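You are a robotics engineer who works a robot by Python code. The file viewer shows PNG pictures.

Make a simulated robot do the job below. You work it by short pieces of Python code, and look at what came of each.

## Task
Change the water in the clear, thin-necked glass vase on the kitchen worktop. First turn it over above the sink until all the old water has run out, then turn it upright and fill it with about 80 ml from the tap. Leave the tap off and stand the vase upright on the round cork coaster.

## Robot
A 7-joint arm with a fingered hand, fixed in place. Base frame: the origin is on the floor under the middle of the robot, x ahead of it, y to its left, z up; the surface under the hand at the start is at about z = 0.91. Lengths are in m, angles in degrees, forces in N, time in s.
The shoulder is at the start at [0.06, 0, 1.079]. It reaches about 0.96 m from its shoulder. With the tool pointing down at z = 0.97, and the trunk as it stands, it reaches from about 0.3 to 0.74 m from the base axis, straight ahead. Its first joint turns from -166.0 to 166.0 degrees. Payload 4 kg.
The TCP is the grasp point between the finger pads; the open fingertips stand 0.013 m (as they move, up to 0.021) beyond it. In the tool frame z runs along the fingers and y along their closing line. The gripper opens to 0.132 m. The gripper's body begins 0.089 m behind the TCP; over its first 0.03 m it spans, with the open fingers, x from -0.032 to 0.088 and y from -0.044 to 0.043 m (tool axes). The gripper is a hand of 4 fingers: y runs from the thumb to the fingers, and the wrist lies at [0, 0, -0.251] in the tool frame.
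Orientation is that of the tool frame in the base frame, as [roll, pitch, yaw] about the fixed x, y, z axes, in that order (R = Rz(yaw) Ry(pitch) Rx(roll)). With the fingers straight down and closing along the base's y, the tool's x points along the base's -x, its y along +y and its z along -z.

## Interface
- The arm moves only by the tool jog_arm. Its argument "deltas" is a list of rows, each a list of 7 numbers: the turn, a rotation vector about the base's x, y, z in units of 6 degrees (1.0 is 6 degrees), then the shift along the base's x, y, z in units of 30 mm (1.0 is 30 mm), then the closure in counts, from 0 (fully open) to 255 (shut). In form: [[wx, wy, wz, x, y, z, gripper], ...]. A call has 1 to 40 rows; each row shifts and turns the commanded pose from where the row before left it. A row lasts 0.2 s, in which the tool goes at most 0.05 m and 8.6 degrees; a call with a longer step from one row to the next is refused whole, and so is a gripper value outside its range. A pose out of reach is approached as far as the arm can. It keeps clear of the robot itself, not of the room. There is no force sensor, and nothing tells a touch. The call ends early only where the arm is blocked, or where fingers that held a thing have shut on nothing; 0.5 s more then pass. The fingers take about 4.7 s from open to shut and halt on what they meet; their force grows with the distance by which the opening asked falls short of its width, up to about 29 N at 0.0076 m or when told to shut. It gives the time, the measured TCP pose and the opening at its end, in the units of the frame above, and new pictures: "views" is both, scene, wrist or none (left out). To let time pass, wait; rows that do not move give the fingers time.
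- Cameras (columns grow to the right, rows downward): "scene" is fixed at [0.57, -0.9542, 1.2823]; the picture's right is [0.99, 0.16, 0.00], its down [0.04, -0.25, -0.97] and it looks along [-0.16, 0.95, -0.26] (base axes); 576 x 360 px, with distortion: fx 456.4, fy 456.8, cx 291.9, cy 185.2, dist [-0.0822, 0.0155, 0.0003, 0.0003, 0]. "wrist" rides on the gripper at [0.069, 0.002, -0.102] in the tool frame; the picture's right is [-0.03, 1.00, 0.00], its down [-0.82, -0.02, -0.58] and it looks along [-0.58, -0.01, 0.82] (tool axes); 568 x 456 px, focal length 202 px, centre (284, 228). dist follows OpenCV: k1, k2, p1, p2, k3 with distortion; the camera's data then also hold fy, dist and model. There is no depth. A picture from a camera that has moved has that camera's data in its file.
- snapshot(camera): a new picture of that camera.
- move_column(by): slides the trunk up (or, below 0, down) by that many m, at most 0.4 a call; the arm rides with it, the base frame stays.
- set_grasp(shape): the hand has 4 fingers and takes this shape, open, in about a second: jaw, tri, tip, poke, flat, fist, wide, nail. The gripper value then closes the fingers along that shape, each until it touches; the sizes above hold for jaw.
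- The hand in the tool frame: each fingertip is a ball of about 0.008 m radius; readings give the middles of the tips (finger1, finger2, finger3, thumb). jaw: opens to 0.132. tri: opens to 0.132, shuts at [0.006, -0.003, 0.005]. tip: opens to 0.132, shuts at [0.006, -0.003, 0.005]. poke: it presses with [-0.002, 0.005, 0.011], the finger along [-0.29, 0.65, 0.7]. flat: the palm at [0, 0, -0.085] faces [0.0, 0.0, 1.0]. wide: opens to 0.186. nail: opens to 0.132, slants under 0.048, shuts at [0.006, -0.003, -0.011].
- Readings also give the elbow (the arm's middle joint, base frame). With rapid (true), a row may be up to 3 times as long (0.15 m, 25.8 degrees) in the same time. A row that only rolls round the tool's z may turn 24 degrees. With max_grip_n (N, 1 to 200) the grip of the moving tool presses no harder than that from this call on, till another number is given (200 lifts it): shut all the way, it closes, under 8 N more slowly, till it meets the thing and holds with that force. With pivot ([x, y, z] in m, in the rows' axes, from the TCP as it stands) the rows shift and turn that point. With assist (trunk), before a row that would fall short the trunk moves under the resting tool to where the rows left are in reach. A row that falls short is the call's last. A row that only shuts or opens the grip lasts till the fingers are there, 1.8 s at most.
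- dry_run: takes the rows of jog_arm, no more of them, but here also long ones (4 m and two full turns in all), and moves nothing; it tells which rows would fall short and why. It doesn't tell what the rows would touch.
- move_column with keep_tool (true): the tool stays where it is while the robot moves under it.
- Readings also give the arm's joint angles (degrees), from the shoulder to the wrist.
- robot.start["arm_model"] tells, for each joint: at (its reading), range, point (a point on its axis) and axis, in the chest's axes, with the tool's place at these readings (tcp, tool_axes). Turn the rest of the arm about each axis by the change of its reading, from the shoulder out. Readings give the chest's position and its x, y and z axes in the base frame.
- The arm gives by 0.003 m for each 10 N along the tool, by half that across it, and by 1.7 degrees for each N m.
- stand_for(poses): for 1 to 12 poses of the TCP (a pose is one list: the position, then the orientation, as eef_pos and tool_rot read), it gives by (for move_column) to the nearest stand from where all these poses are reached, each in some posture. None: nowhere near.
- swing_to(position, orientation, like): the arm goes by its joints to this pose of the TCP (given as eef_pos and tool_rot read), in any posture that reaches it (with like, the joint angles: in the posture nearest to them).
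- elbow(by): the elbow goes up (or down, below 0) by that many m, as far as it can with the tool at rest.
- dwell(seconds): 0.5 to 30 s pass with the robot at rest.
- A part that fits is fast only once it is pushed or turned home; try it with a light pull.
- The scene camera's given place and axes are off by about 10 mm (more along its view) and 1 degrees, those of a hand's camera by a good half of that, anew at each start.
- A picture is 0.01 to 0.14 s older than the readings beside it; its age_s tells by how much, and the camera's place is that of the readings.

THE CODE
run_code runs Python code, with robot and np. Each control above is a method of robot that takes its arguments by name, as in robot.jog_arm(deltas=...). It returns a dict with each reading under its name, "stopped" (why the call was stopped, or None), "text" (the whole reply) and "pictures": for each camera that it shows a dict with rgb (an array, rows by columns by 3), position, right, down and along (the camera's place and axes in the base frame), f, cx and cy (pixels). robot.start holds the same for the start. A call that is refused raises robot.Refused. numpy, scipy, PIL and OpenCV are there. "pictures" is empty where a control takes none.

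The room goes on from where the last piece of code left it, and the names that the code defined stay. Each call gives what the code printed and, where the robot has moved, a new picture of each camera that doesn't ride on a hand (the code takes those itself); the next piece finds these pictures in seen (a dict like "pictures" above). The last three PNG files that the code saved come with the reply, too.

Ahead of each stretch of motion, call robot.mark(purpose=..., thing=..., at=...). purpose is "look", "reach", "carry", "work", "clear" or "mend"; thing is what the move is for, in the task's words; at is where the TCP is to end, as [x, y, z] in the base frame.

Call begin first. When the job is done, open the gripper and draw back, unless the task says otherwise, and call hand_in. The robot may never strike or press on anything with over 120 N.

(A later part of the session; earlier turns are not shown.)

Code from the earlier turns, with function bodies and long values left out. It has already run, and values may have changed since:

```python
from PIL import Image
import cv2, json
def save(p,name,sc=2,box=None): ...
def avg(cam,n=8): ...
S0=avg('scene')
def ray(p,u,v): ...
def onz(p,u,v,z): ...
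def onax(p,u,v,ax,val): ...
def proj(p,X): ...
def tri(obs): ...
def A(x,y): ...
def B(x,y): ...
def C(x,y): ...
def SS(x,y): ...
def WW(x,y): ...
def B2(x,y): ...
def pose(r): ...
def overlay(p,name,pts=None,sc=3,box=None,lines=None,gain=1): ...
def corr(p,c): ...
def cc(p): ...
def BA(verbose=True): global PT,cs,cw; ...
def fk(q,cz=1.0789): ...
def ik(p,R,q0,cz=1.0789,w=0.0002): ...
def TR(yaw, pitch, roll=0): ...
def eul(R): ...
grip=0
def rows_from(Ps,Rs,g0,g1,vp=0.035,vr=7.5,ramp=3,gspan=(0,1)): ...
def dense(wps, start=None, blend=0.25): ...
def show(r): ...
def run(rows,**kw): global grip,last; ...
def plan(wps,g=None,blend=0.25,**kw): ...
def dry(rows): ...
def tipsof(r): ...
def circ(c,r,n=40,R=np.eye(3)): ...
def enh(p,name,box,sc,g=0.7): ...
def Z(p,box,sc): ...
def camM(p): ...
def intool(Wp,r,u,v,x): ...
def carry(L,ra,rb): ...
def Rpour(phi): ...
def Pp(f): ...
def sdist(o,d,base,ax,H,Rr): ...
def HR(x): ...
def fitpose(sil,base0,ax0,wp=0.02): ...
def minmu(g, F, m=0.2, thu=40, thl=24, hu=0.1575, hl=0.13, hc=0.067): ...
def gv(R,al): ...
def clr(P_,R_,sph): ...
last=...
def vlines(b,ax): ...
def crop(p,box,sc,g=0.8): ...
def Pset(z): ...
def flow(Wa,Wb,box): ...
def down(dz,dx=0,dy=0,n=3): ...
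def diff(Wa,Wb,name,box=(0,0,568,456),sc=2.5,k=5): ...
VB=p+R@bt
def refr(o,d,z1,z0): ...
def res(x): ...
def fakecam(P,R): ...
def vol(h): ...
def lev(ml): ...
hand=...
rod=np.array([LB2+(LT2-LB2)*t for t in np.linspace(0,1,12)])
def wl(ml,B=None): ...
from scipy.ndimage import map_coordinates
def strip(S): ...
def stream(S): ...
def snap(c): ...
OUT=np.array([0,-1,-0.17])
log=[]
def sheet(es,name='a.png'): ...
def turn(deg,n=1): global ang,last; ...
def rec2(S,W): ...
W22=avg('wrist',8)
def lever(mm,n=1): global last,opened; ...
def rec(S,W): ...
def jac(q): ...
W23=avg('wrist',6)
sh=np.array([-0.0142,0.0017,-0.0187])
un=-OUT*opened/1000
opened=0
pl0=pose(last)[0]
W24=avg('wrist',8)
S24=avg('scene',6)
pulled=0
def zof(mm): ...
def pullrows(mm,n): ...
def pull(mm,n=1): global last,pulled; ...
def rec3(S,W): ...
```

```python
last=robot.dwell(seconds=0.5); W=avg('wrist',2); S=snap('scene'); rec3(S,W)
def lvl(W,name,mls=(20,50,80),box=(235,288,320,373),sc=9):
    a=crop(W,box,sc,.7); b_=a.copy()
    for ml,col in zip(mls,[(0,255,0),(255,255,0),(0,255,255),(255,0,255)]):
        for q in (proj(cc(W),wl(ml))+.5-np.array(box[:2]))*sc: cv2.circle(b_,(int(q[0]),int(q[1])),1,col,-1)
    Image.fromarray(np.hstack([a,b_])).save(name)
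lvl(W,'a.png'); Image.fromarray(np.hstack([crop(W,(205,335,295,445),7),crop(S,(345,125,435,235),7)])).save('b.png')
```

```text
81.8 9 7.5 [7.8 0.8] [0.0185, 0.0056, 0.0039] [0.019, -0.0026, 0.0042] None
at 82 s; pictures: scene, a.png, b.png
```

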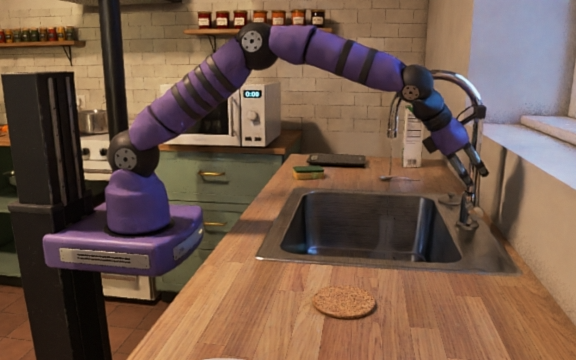

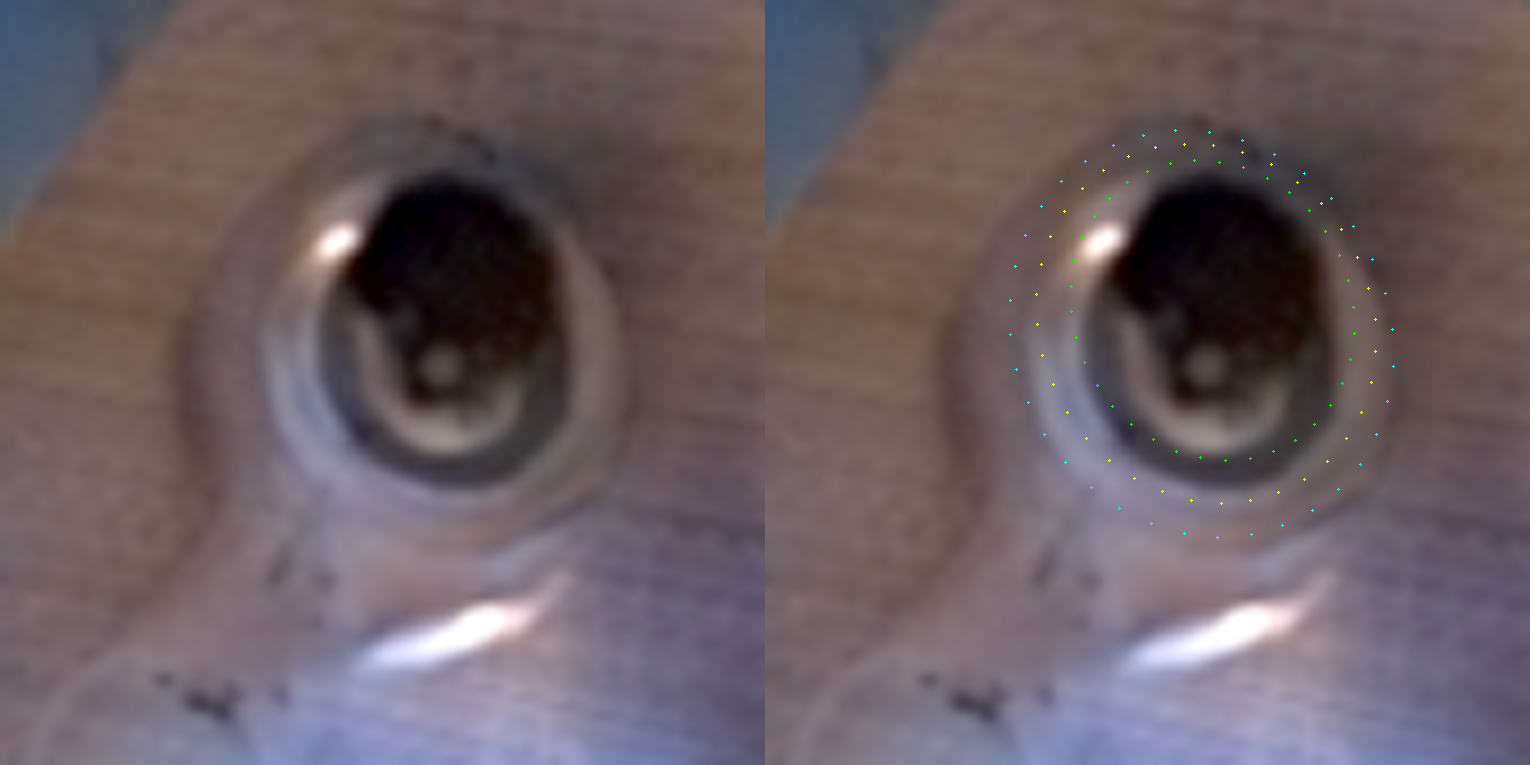

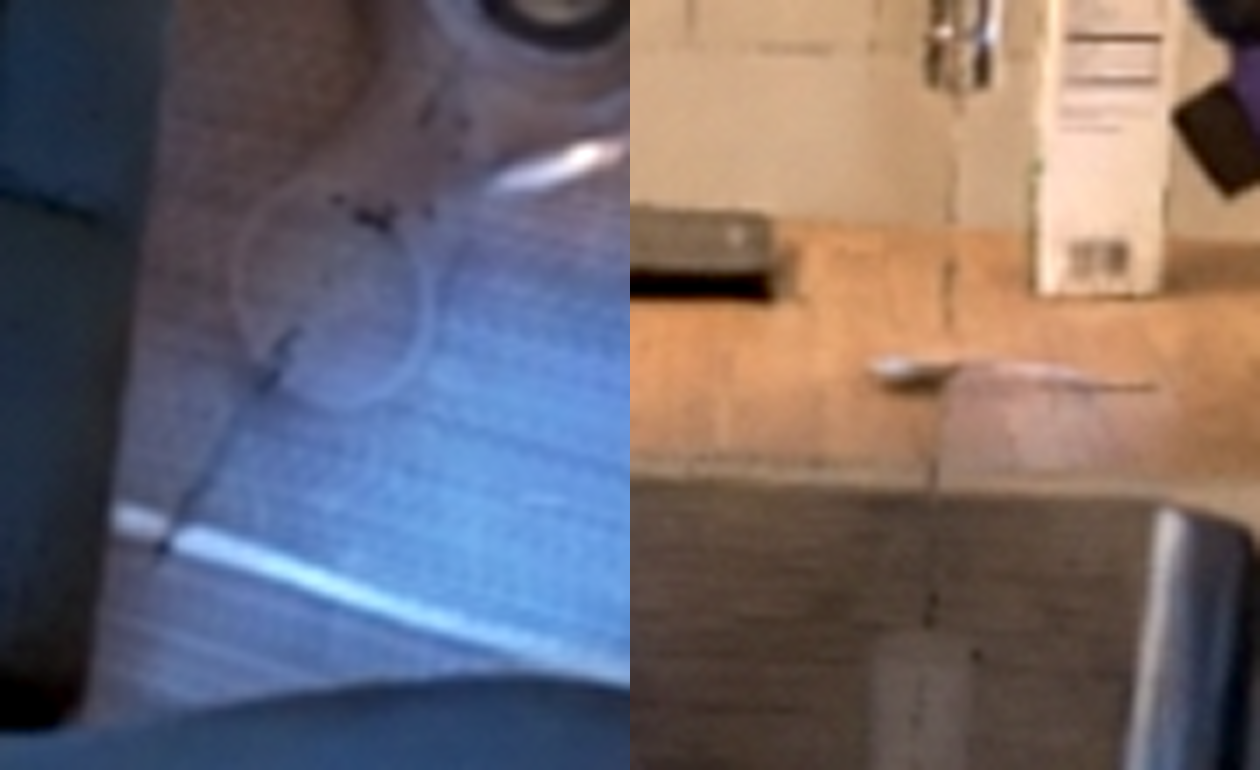

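```python
fill=[log[-1]]
def watch(n,dt):
    global last
    for i in range(n):
        last=robot.dwell(seconds=0.5 if i==0 else dt); W=avg('wrist',2); S=snap('scene'); rec3(S,W); fill.append(log[-1])
def lvls(es,name,mls=(20,50,80),box=(245,293,312,360),sc=8):
    top_=[];bot_=[]
    for e in es:
        W=e['W'];a=crop(W,box,sc,.7); b_=a.copy()
        for ml,col in zip(mls,[(0,255,0),(255,255,0),(0,255,255),(255,0,255)]):
            for q in (proj(cc(W),wl(ml))+.5-np.array(box[:2]))*sc: cv2.circle(b_,(int(q[0]),int(q[1])),1,col,-1)
        top_.append(a);bot_.append(b_)
    Image.fromarray(np.vstack([np.hstack(top_),np.hstack(bot_)])).save(name)
watch(3,2.5); lvls(fill[-3:],'a.png')
```

```text
85.5 9 7.6 [10.4  1. ] [0.0185, 0.0056, 0.0039] [0.019, -0.0026, 0.0042] None
88.4 9 7.7 [7. 1.] [0.0185, 0.0056, 0.0039] [0.019, -0.0026, 0.0042] None
91.3 9 7.8 [8.2 0.8] [0.0185, 0.0056, 0.0039] [0.019, -0.0026, 0.0042] None
at 92 s; pictures: scene, a.png
```

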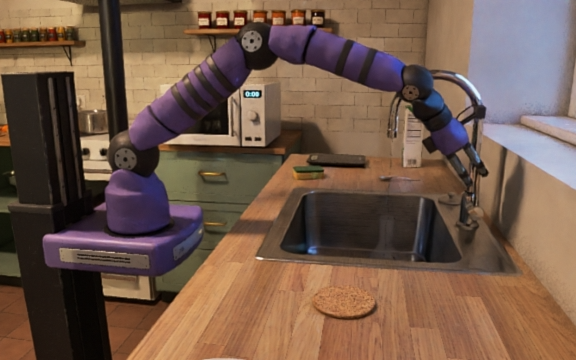

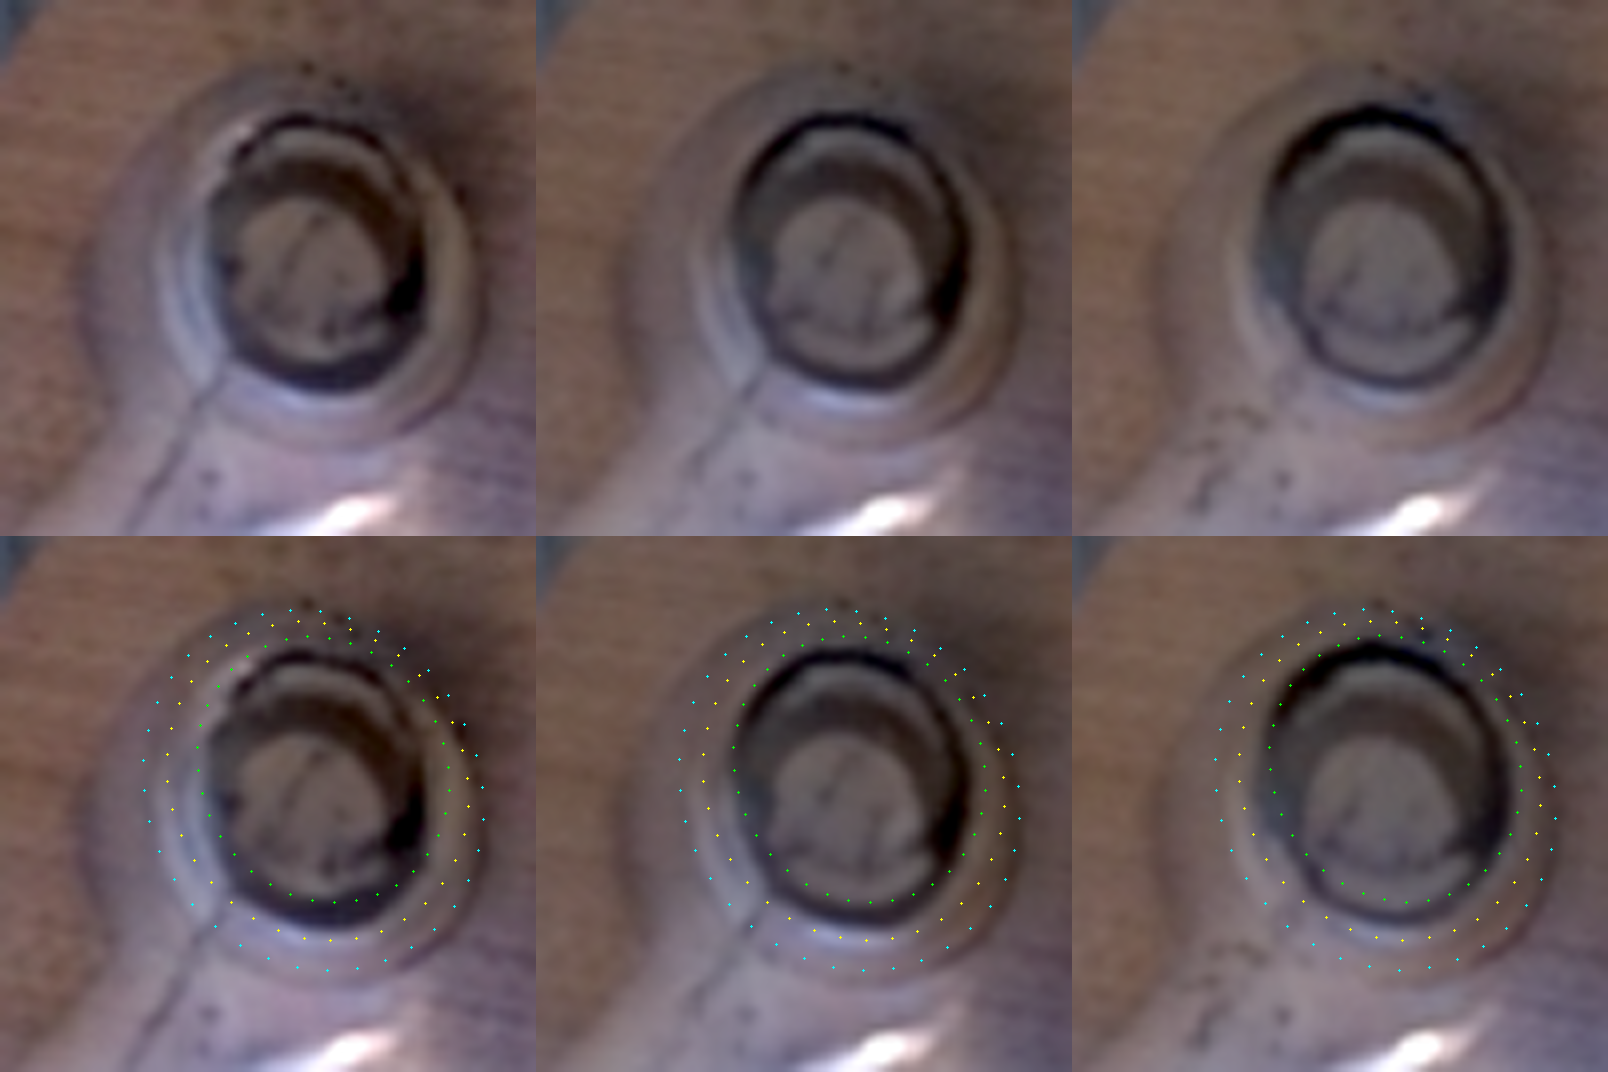

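```python
watch(6,2.5); lvls(fill[-5::2],'a.png')
```

```text
95.0 9 7.9 [7.9 0.7] [0.0185, 0.0056, 0.0039] [0.019, -0.0026, 0.0042] None
97.9 9 8.0 [6.4 1.2] [0.0185, 0.0056, 0.0039] [0.019, -0.0026, 0.0042] None
100.8 9 8.0 [5.9 1. ] [0.0185, 0.0056, 0.0039] [0.019, -0.0026, 0.0042] None
103.8 9 8.7 [6.9 1.3] [0.0185, 0.0056, 0.0039] [0.019, -0.0026, 0.0042] None
106.7 9 8.7 [9.1 1.1] [0.0185, 0.0056, 0.0039] [0.019, -0.0026, 0.0042] None
109.6 9 8.7 [7.6 1.1] [0.0185, 0.0056, 0.0039] [0.019, -0.0026, 0.0042] None
at 110 s; pictures: scene, a.png
```

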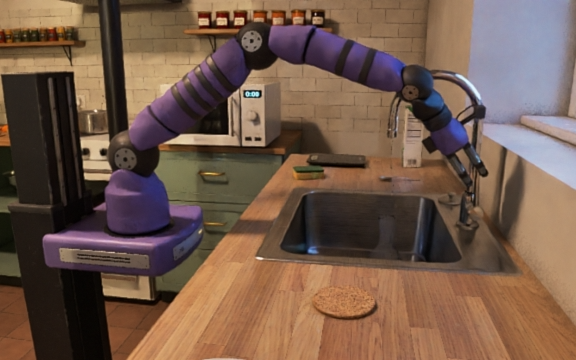

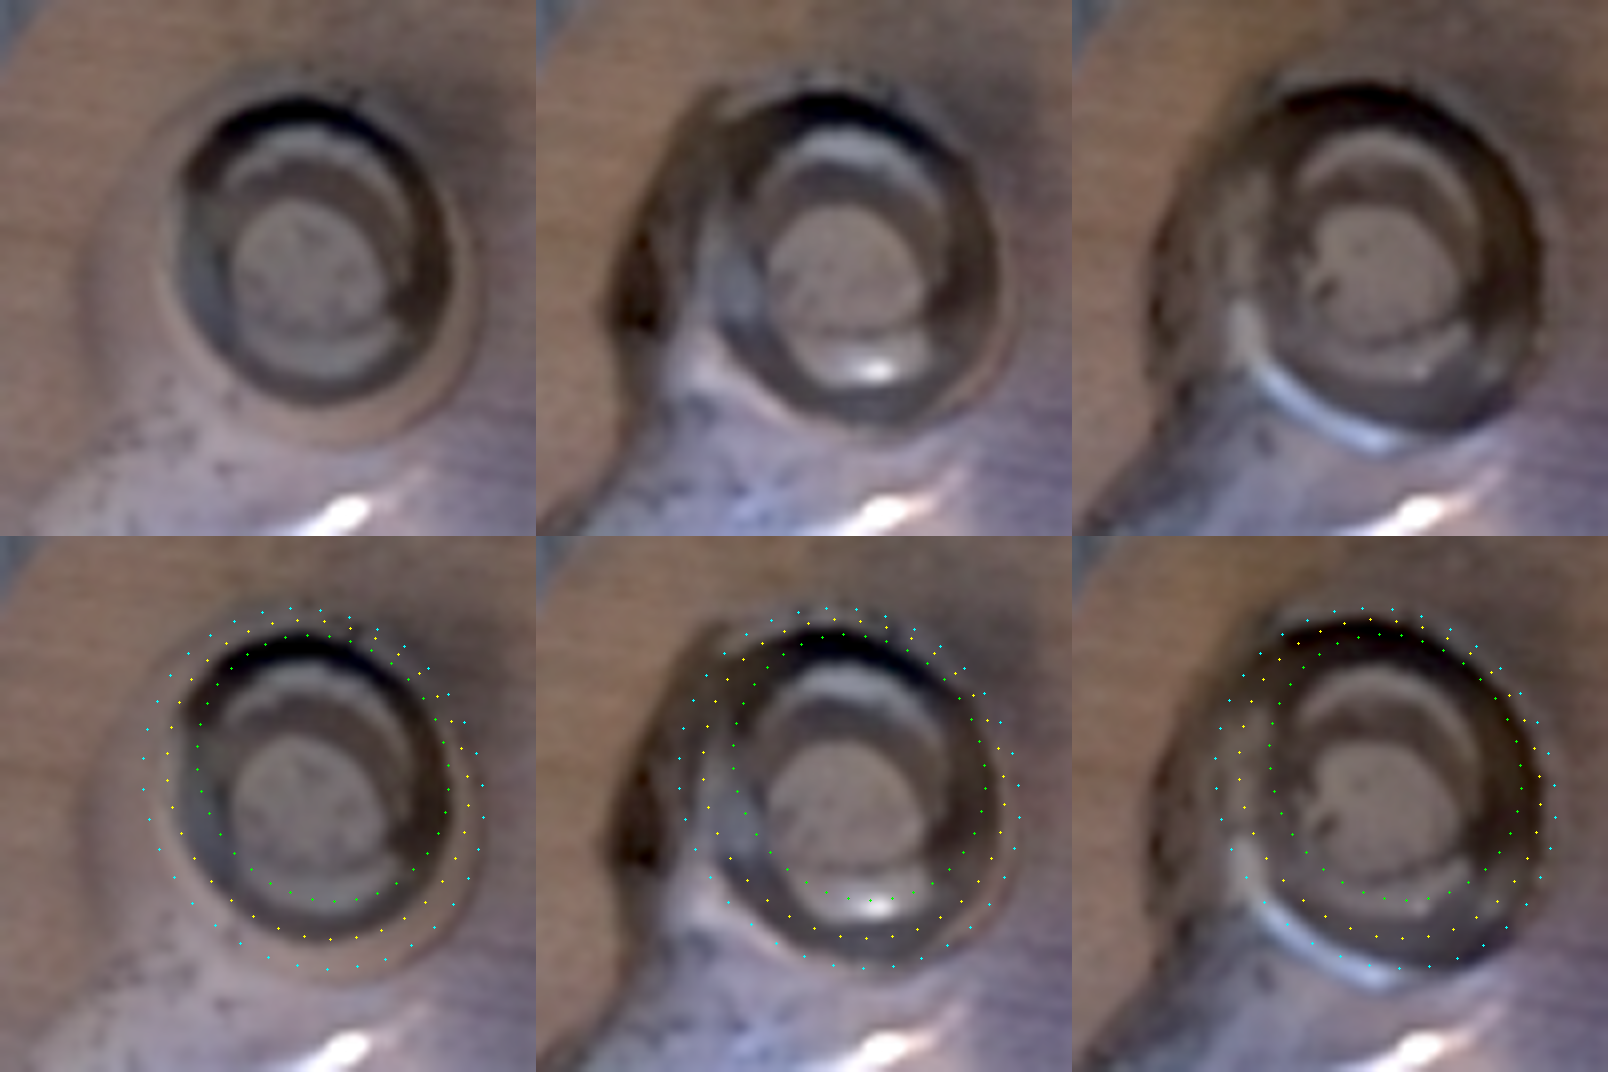

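```python
robot.mark(purpose='work',thing='turn the tap off',at=(pl0+[0.005,0,0]).tolist())
pull(-14,2); t_off=last['time_s']
last=robot.dwell(seconds=1.5); W25=avg('wrist',10); S25=avg('scene',8); rec3(S25,W25); r25=last; show(last)
lvl(W25,'a.png',(50,80,100),box=(235,295,320,380)); Image.fromarray(np.hstack([crop(W25,(205,335,295,445),7),crop(S25,(345,125,435,235),7)])).save('b.png')
Image.fromarray(np.vstack([np.hstack([crop(e['W'],(215,295,315,425),4) for e in fill[-4:]]),np.hstack([crop(e['S'],(340,170,440,270),4,.6) for e in fill[-4:]])])).save('c.png')
```

```text
110.9 -5 0.0 [1.3 0.8] [0.0185, 0.0056, 0.0039] [0.019, -0.0026, 0.0042] None
112.5 -5 0.0 [0.9 0.5] [0.0185, 0.0056, 0.0039] [0.019, -0.0026, 0.0042] None
{'stopped': None, 'time_s': 112.5, 'eef_pos': [0.8276, 0.0586, 1.0491], 'tool_rot': [-164.2, -36.1, -5.1], 'grip_width': 0.0, 'joint angles': [-7.7, 47.3, -15.3, 60.6, 37.4, 40.7, 69.0], 'elbow': [0.3553, 0.0302, 1.301], 'chest position': [-0.0025, -0.0005, 1.0788]}
at 113 s; pictures: scene, a.png, b.png, c.png
```

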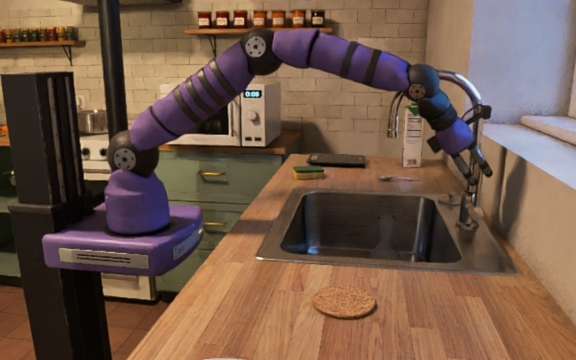

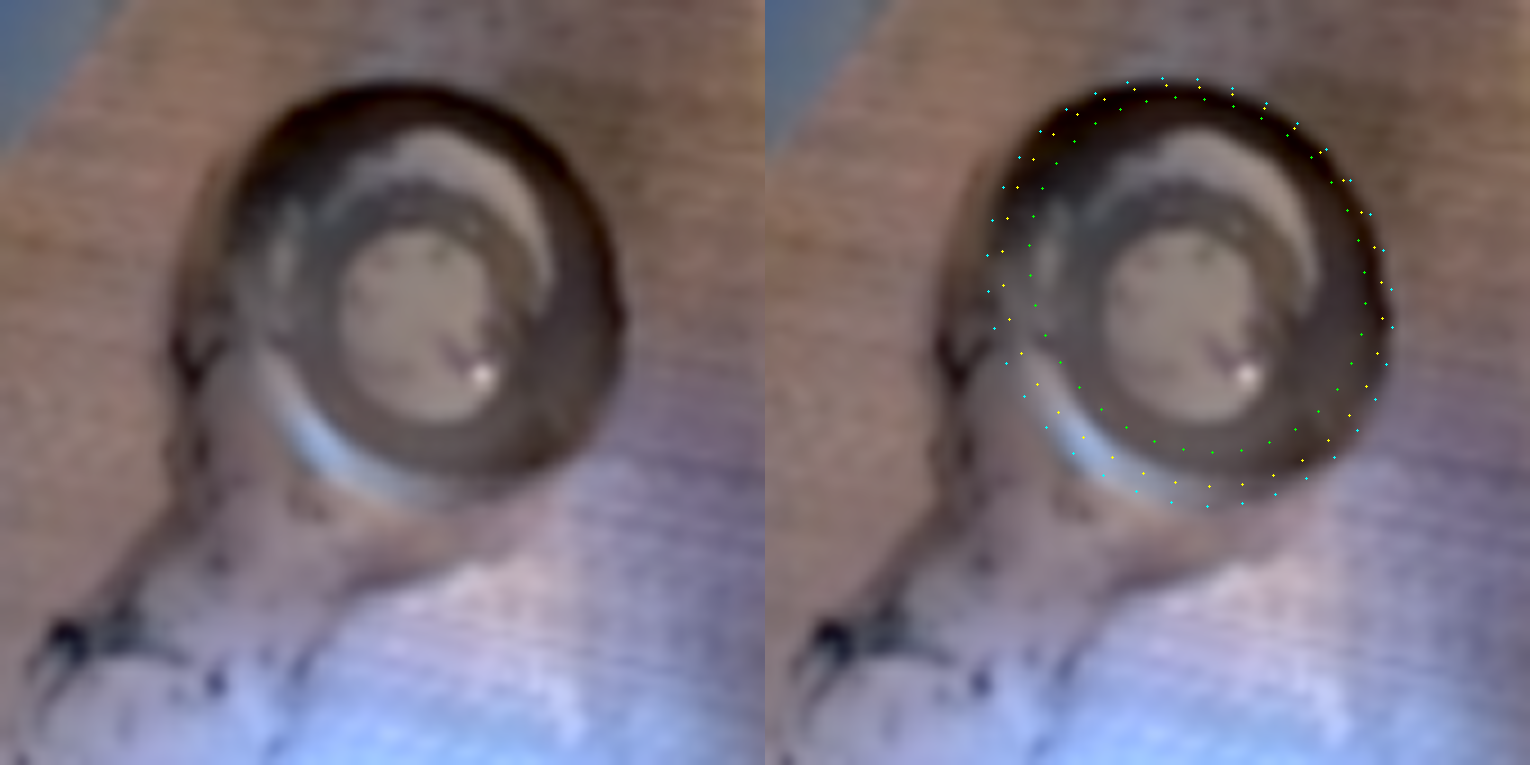

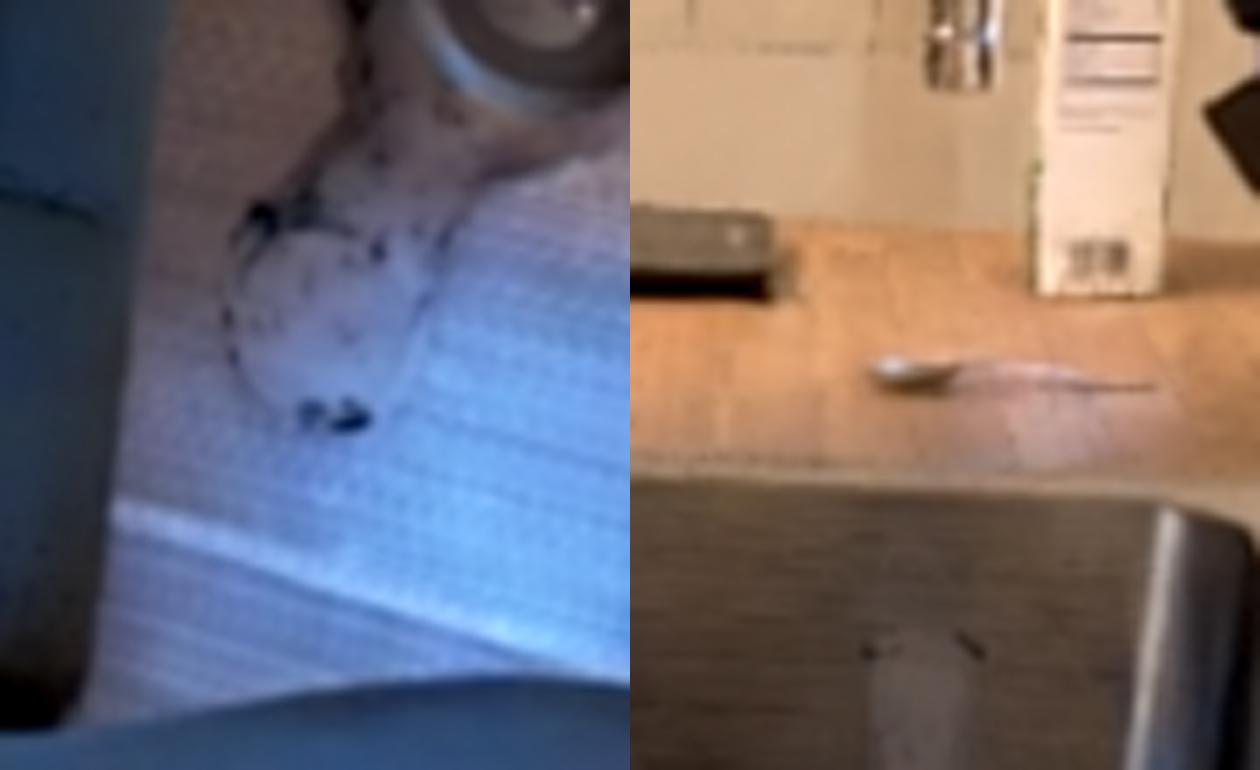

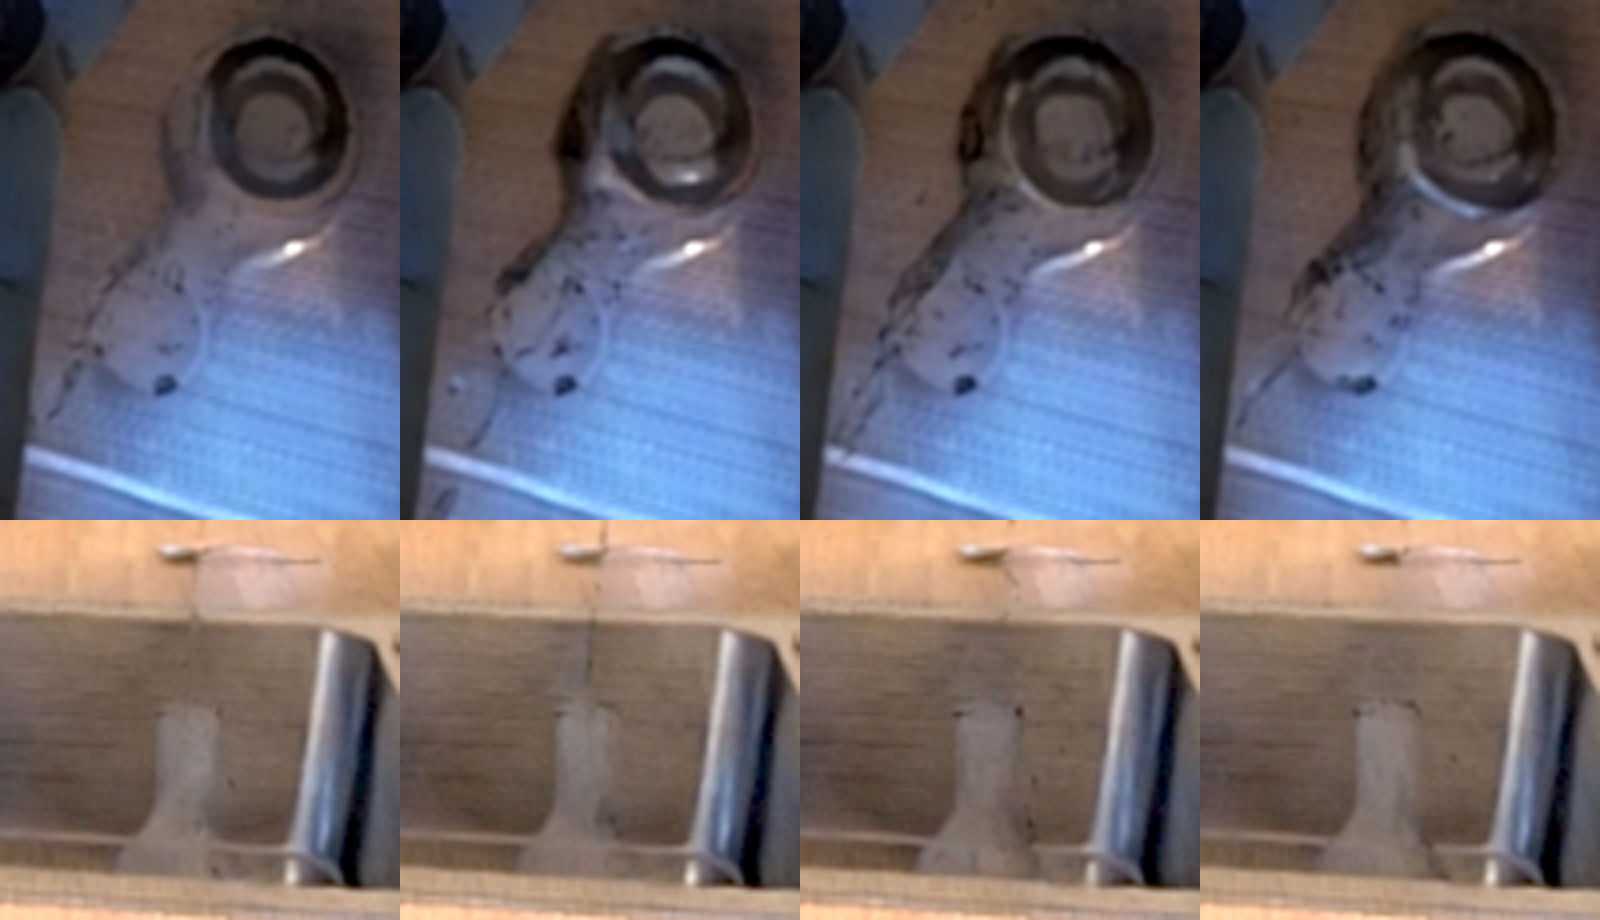

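```python
def rect(W,B,h,R=0.06,n=480):
    g=np.linspace(-R,R,n); X,Y=np.meshgrid(g,g); P=np.c_[B[0]-Y.ravel(),B[1]-X.ravel(),np.full(n*n,B[2]+h)]
    uv=proj(cc(W),P); im=np.stack([map_coordinates(np.asarray(W['rgb'],float)[...,c],[uv[:,1],uv[:,0]],order=3).reshape(n,n) for c in range(3)],2)
    lo,hi=np.percentile(im,[.5,99]); return (np.clip((im-lo)/(hi-lo),0,1)**.8*255).astype(np.uint8)
es=fill+[log[-1]]; ims=[]
for e in es:
    im=rect(e['W'],VB,lev(min(e['t'],110.6)*2.6-78.5*2.6)[0],n=400).copy(); cv2.putText(im,str(e['t']),(5,20),0,.7,(255,255,0),2); ims.append(im)
ims.append(rect(W24,VB,.025,n=400))
Image.fromarray(np.vstack([np.hstack(ims[i:i+4]) for i in (0,4,8)])).save('a.png')
Image.fromarray(np.hstack([rect(W25,VB,.026,n=800),rect(W24,VB,.026,n=800)])).save('b.png')
Image.fromarray(np.hstack([crop(W,(240,175,330,285),8,.7) for W in (W24,W25)])).save('c.png')
```

```text
at 113 s; pictures: a.png, b.png, c.png
```

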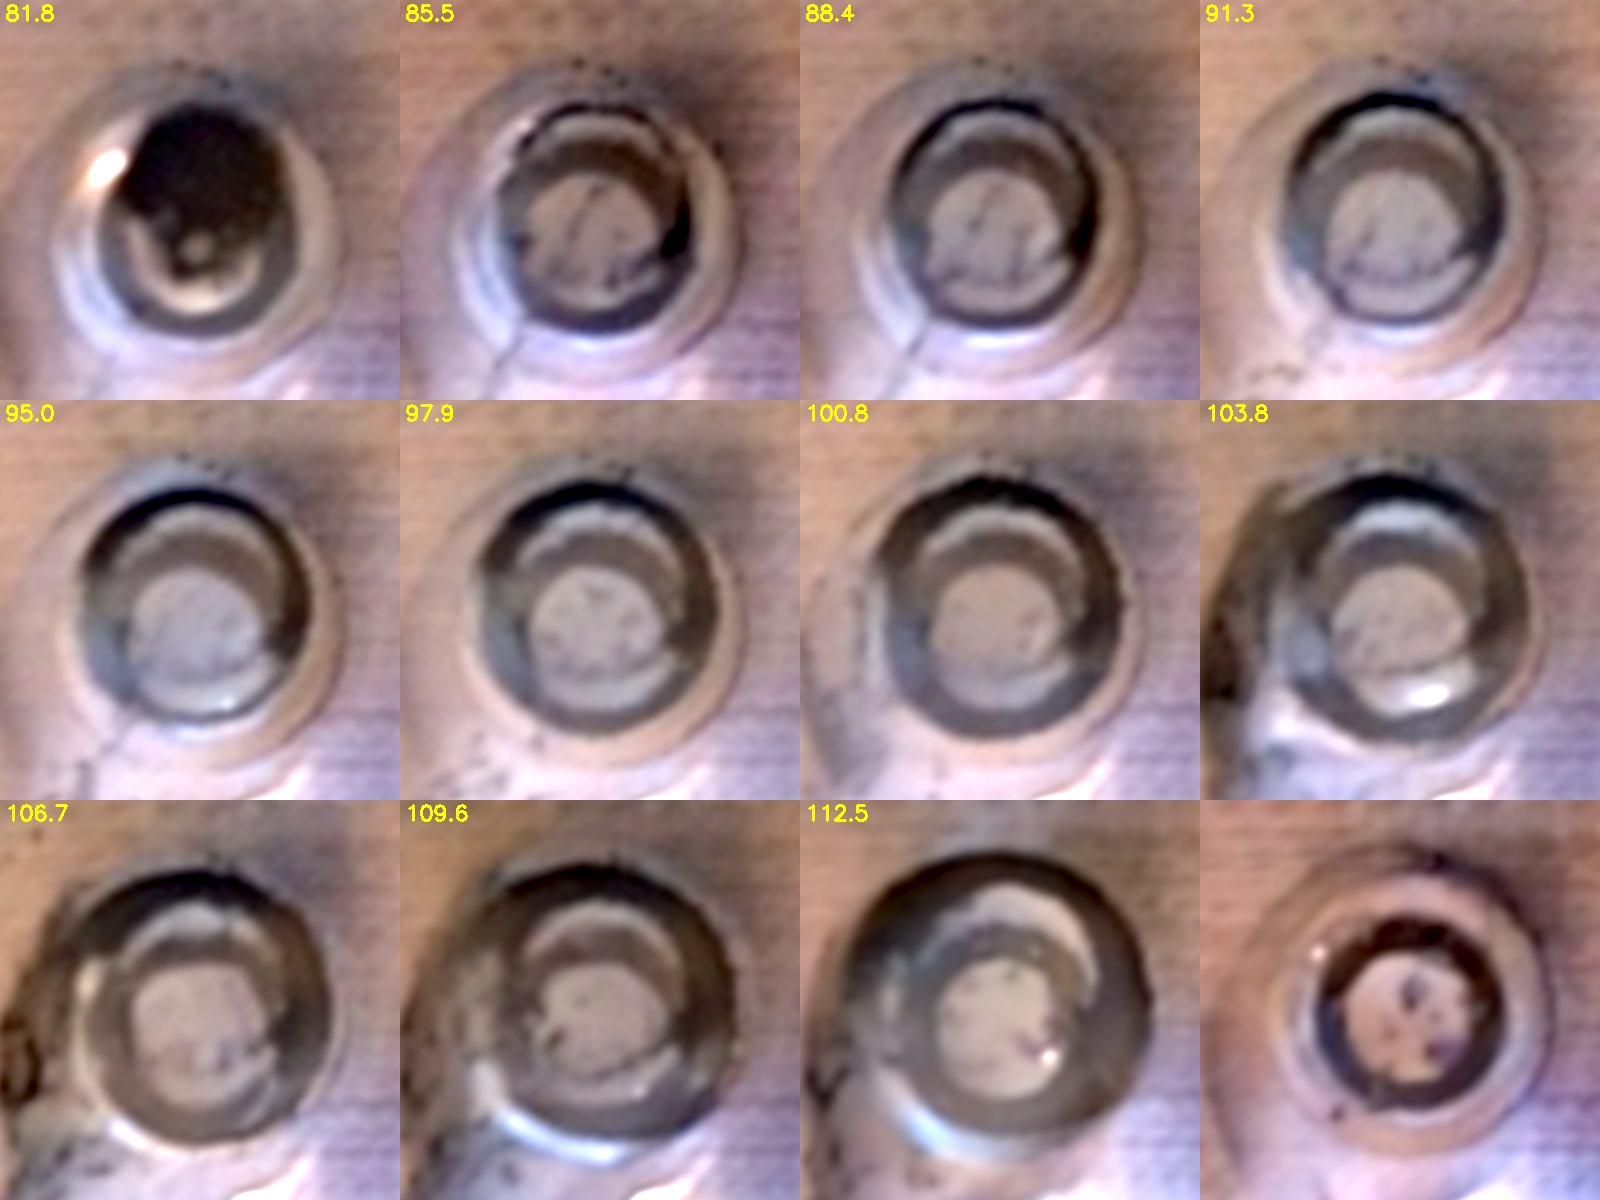

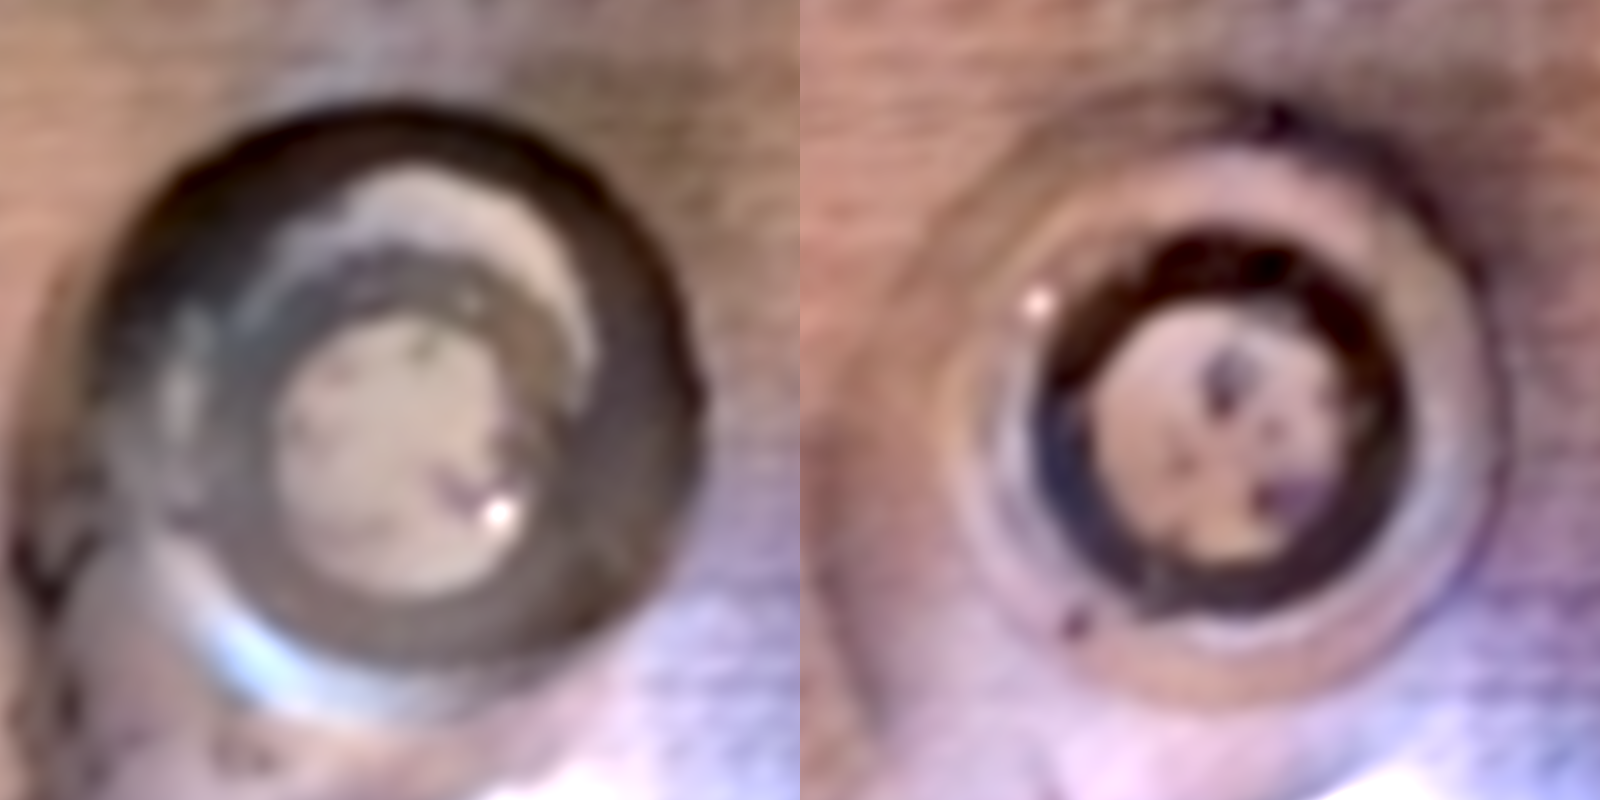

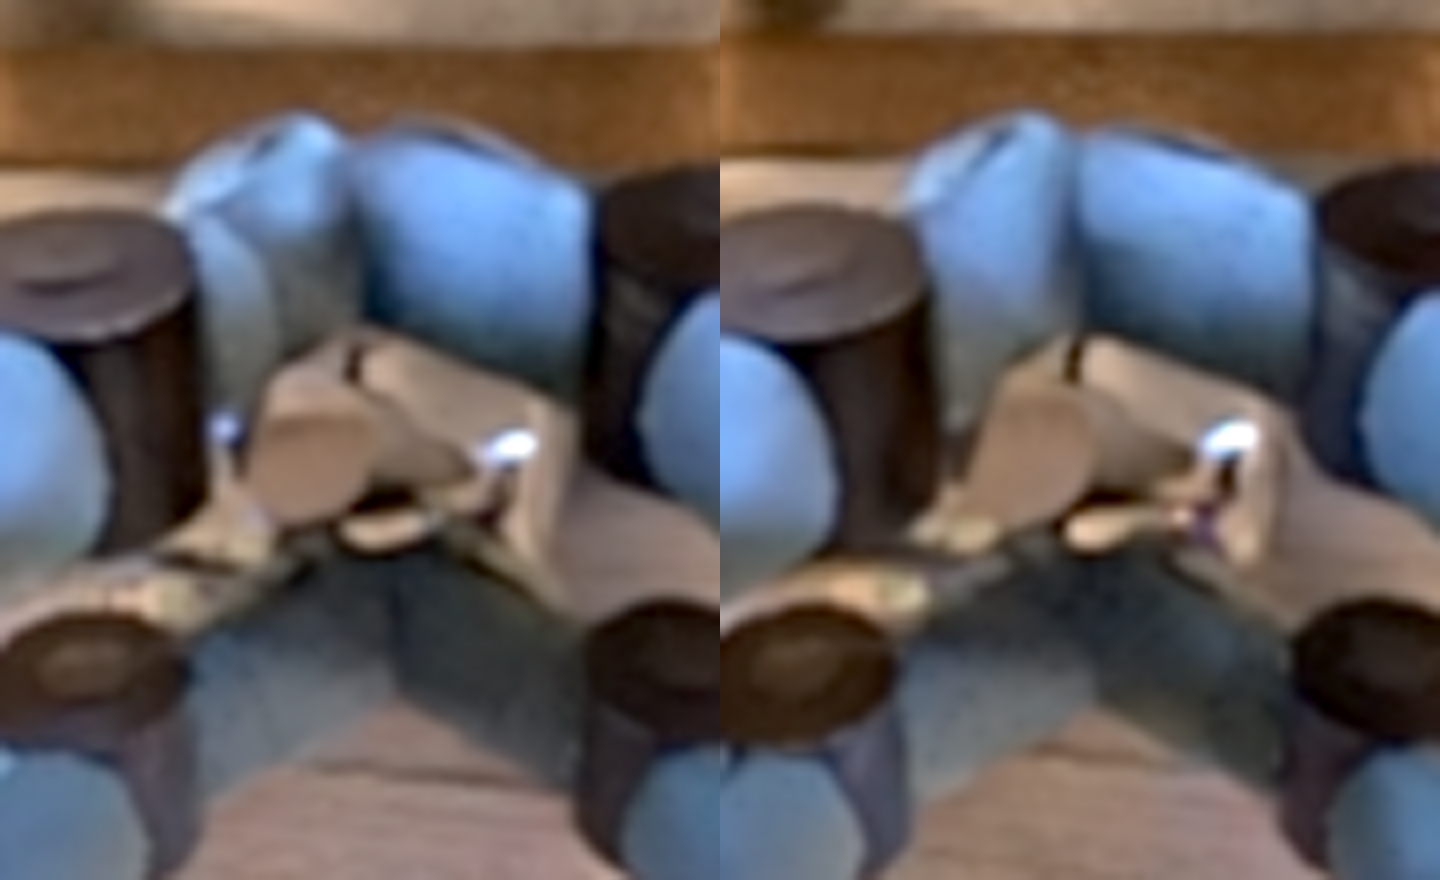

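```python
robot.mark(purpose='clear',thing='tap lever',at=(pl0+[-0.05,0,0.005]).tolist())
run([[0,0,0,-.0035/.03,0,0,255],[0,0,0,-.003/.03,0,0,255],[0,0,0,0,0,0,196]])
assert last['grip_width']>0.026
Rg2=TR(44,15,180); Pg2=VB+[0,0,0.1505]-0.0045*Rg2[:,2]; Ppre2=Pg2-0.07*Rg2[:,2]+[0,0,0.02]
p,R=pose(last)
wps=[(p+[-0.065,-0.003,0.008],R),([0.675,0.022,1.055],TR(31,43,190)),([0.60,0.04,1.0],TR(41,29,180)),(Ppre2,Rg2)]
P_,R_=dense(wps,blend=0.4)
hand2=hand[:4]+[(np.array([x,-.05,-.056]),.013) for x in(.018,-.018)]+[(np.array([x,-.05,-.017]),.011) for x in(.018,-.018)]
print([round(clr(P_[40:],R_[40:],[h]),3) for h in hand2],'wrist z',min((P-.251*Rm[:,2])[2] for P,Rm in zip(P_,R_)),Pg2-.251*Rg2[:,2])
print('vase',min(np.linalg.norm(P+Rm@[x,y,.005]-(VB+[0,0,.18])) for P,Rm in zip(P_,R_) for x in(.018,-.018) for y in(.045,-.045)))
rows=plan(wps,g=110,blend=0.4,vp=0.022,ramp=4,gspan=(0.3,1)); dry(rows)
S26=avg('scene',8); d=dict(S26); diff(S24,S26,'a.png',(340,110,440,270),6,8)
```

```text
{'stopped': None, 'time_s': 114.4, 'eef_pos': [0.8256, 0.0554, 1.0489], 'tool_rot': [-164.2, -36.8, -5.3], 'grip_width': 0.0292, 'joint angles': [-7.6, 46.1, -14.7, 62.9, 37.9, 38.7, 67.8], 'elbow': [0.3533, 0.0295, 1.3105], 'chest position': [0.0001, 0.0007, 1.0799]}
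[np.float64(0.07), np.float64(0.065), np.float64(0.049), np.float64(0.058), np.float64(0.037), np.float64(0.034), np.float64(0.027), np.float64(0.052)] wrist z 0.9946040499391672 [ 0.4604 -0.0514  0.9565]
vase 0.081224274809636
19 every row is in reach
fingertips at the last pose, as now bent (base frame): [[0.609, 0.063, 0.946], [0.603, 0.056, 0.912], [0.572, 0.088, 0.912], [0.578, 0.096, 0.946]]
at 114 s; pictures: scene, a.png
```

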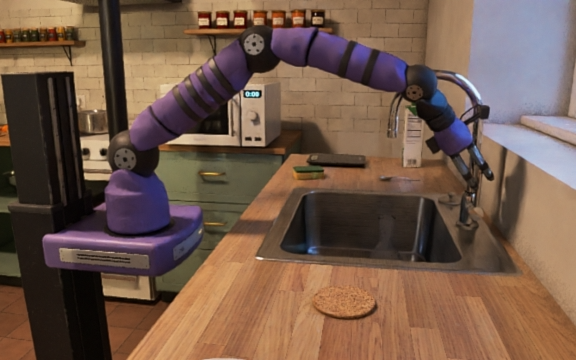

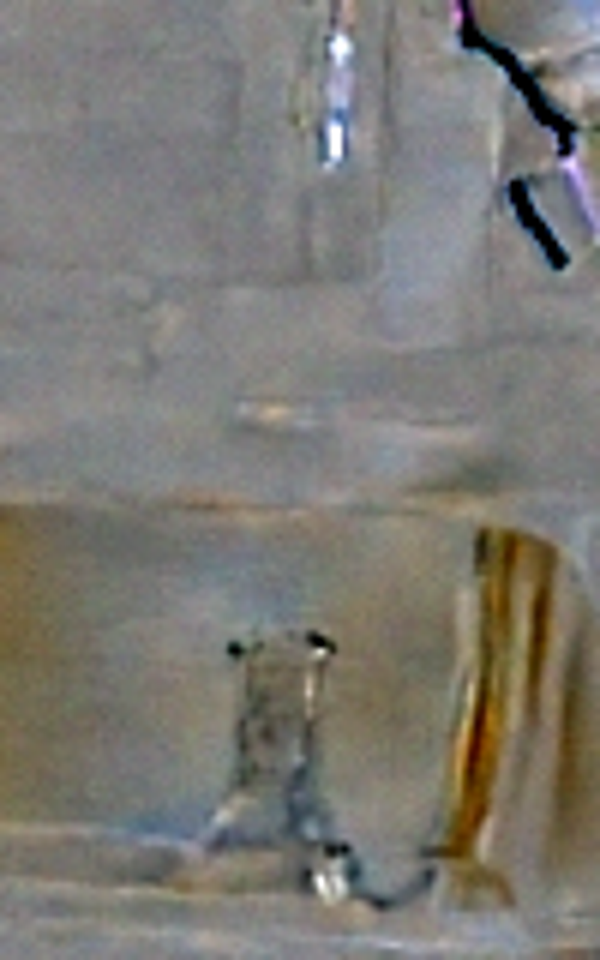

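```python
wps[0]=(p+[-0.065,0.0,0.008],R)
rows=plan(wps,g=110,blend=0.4,vp=0.022,ramp=4,gspan=(0.3,1))
robot.mark(purpose='reach',thing='glass vase',at=Pg2.tolist())
run(rows); print(Ppre2,eul(Rg2))
S27=avg('scene',8);W27=avg('wrist',12);r27=last
L=vlines(VB,np.array([0,0,1.]))
overlay(cc(W27),'a.png',None,2.5,gain=1.4,lines=[L[-1],rod]); c=proj(cc(W27),VB+[0,0,.025])[0].astype(int)
lvl(W27,'b.png',(60,80,100),box=(c[0]-48,c[1]-55,c[0]+48,c[1]+45),sc=9)
Image.fromarray(np.hstack([crop(S,(440,150,510,240),10) for S in (S0,S27)])).save('c.png')
```

```text
{'stopped': None, 'time_s': 118.6, 'eef_pos': [0.5854, 0.0698, 0.9308], 'tool_rot': [179.6, -75.0, 44.5], 'grip_width': 0.075, 'joint angles': [35.8, 47.0, 23.2, 128.4, 115.9, 56.8, -91.4], 'elbow': [0.31, -0.1632, 1.3044], 'chest position': [0.0001, 0.0008, 1.08]}
[0.5862 0.07   0.9296] [180. -75.  44.]
at 119 s; pictures: scene, a.png, b.png, c.png
```

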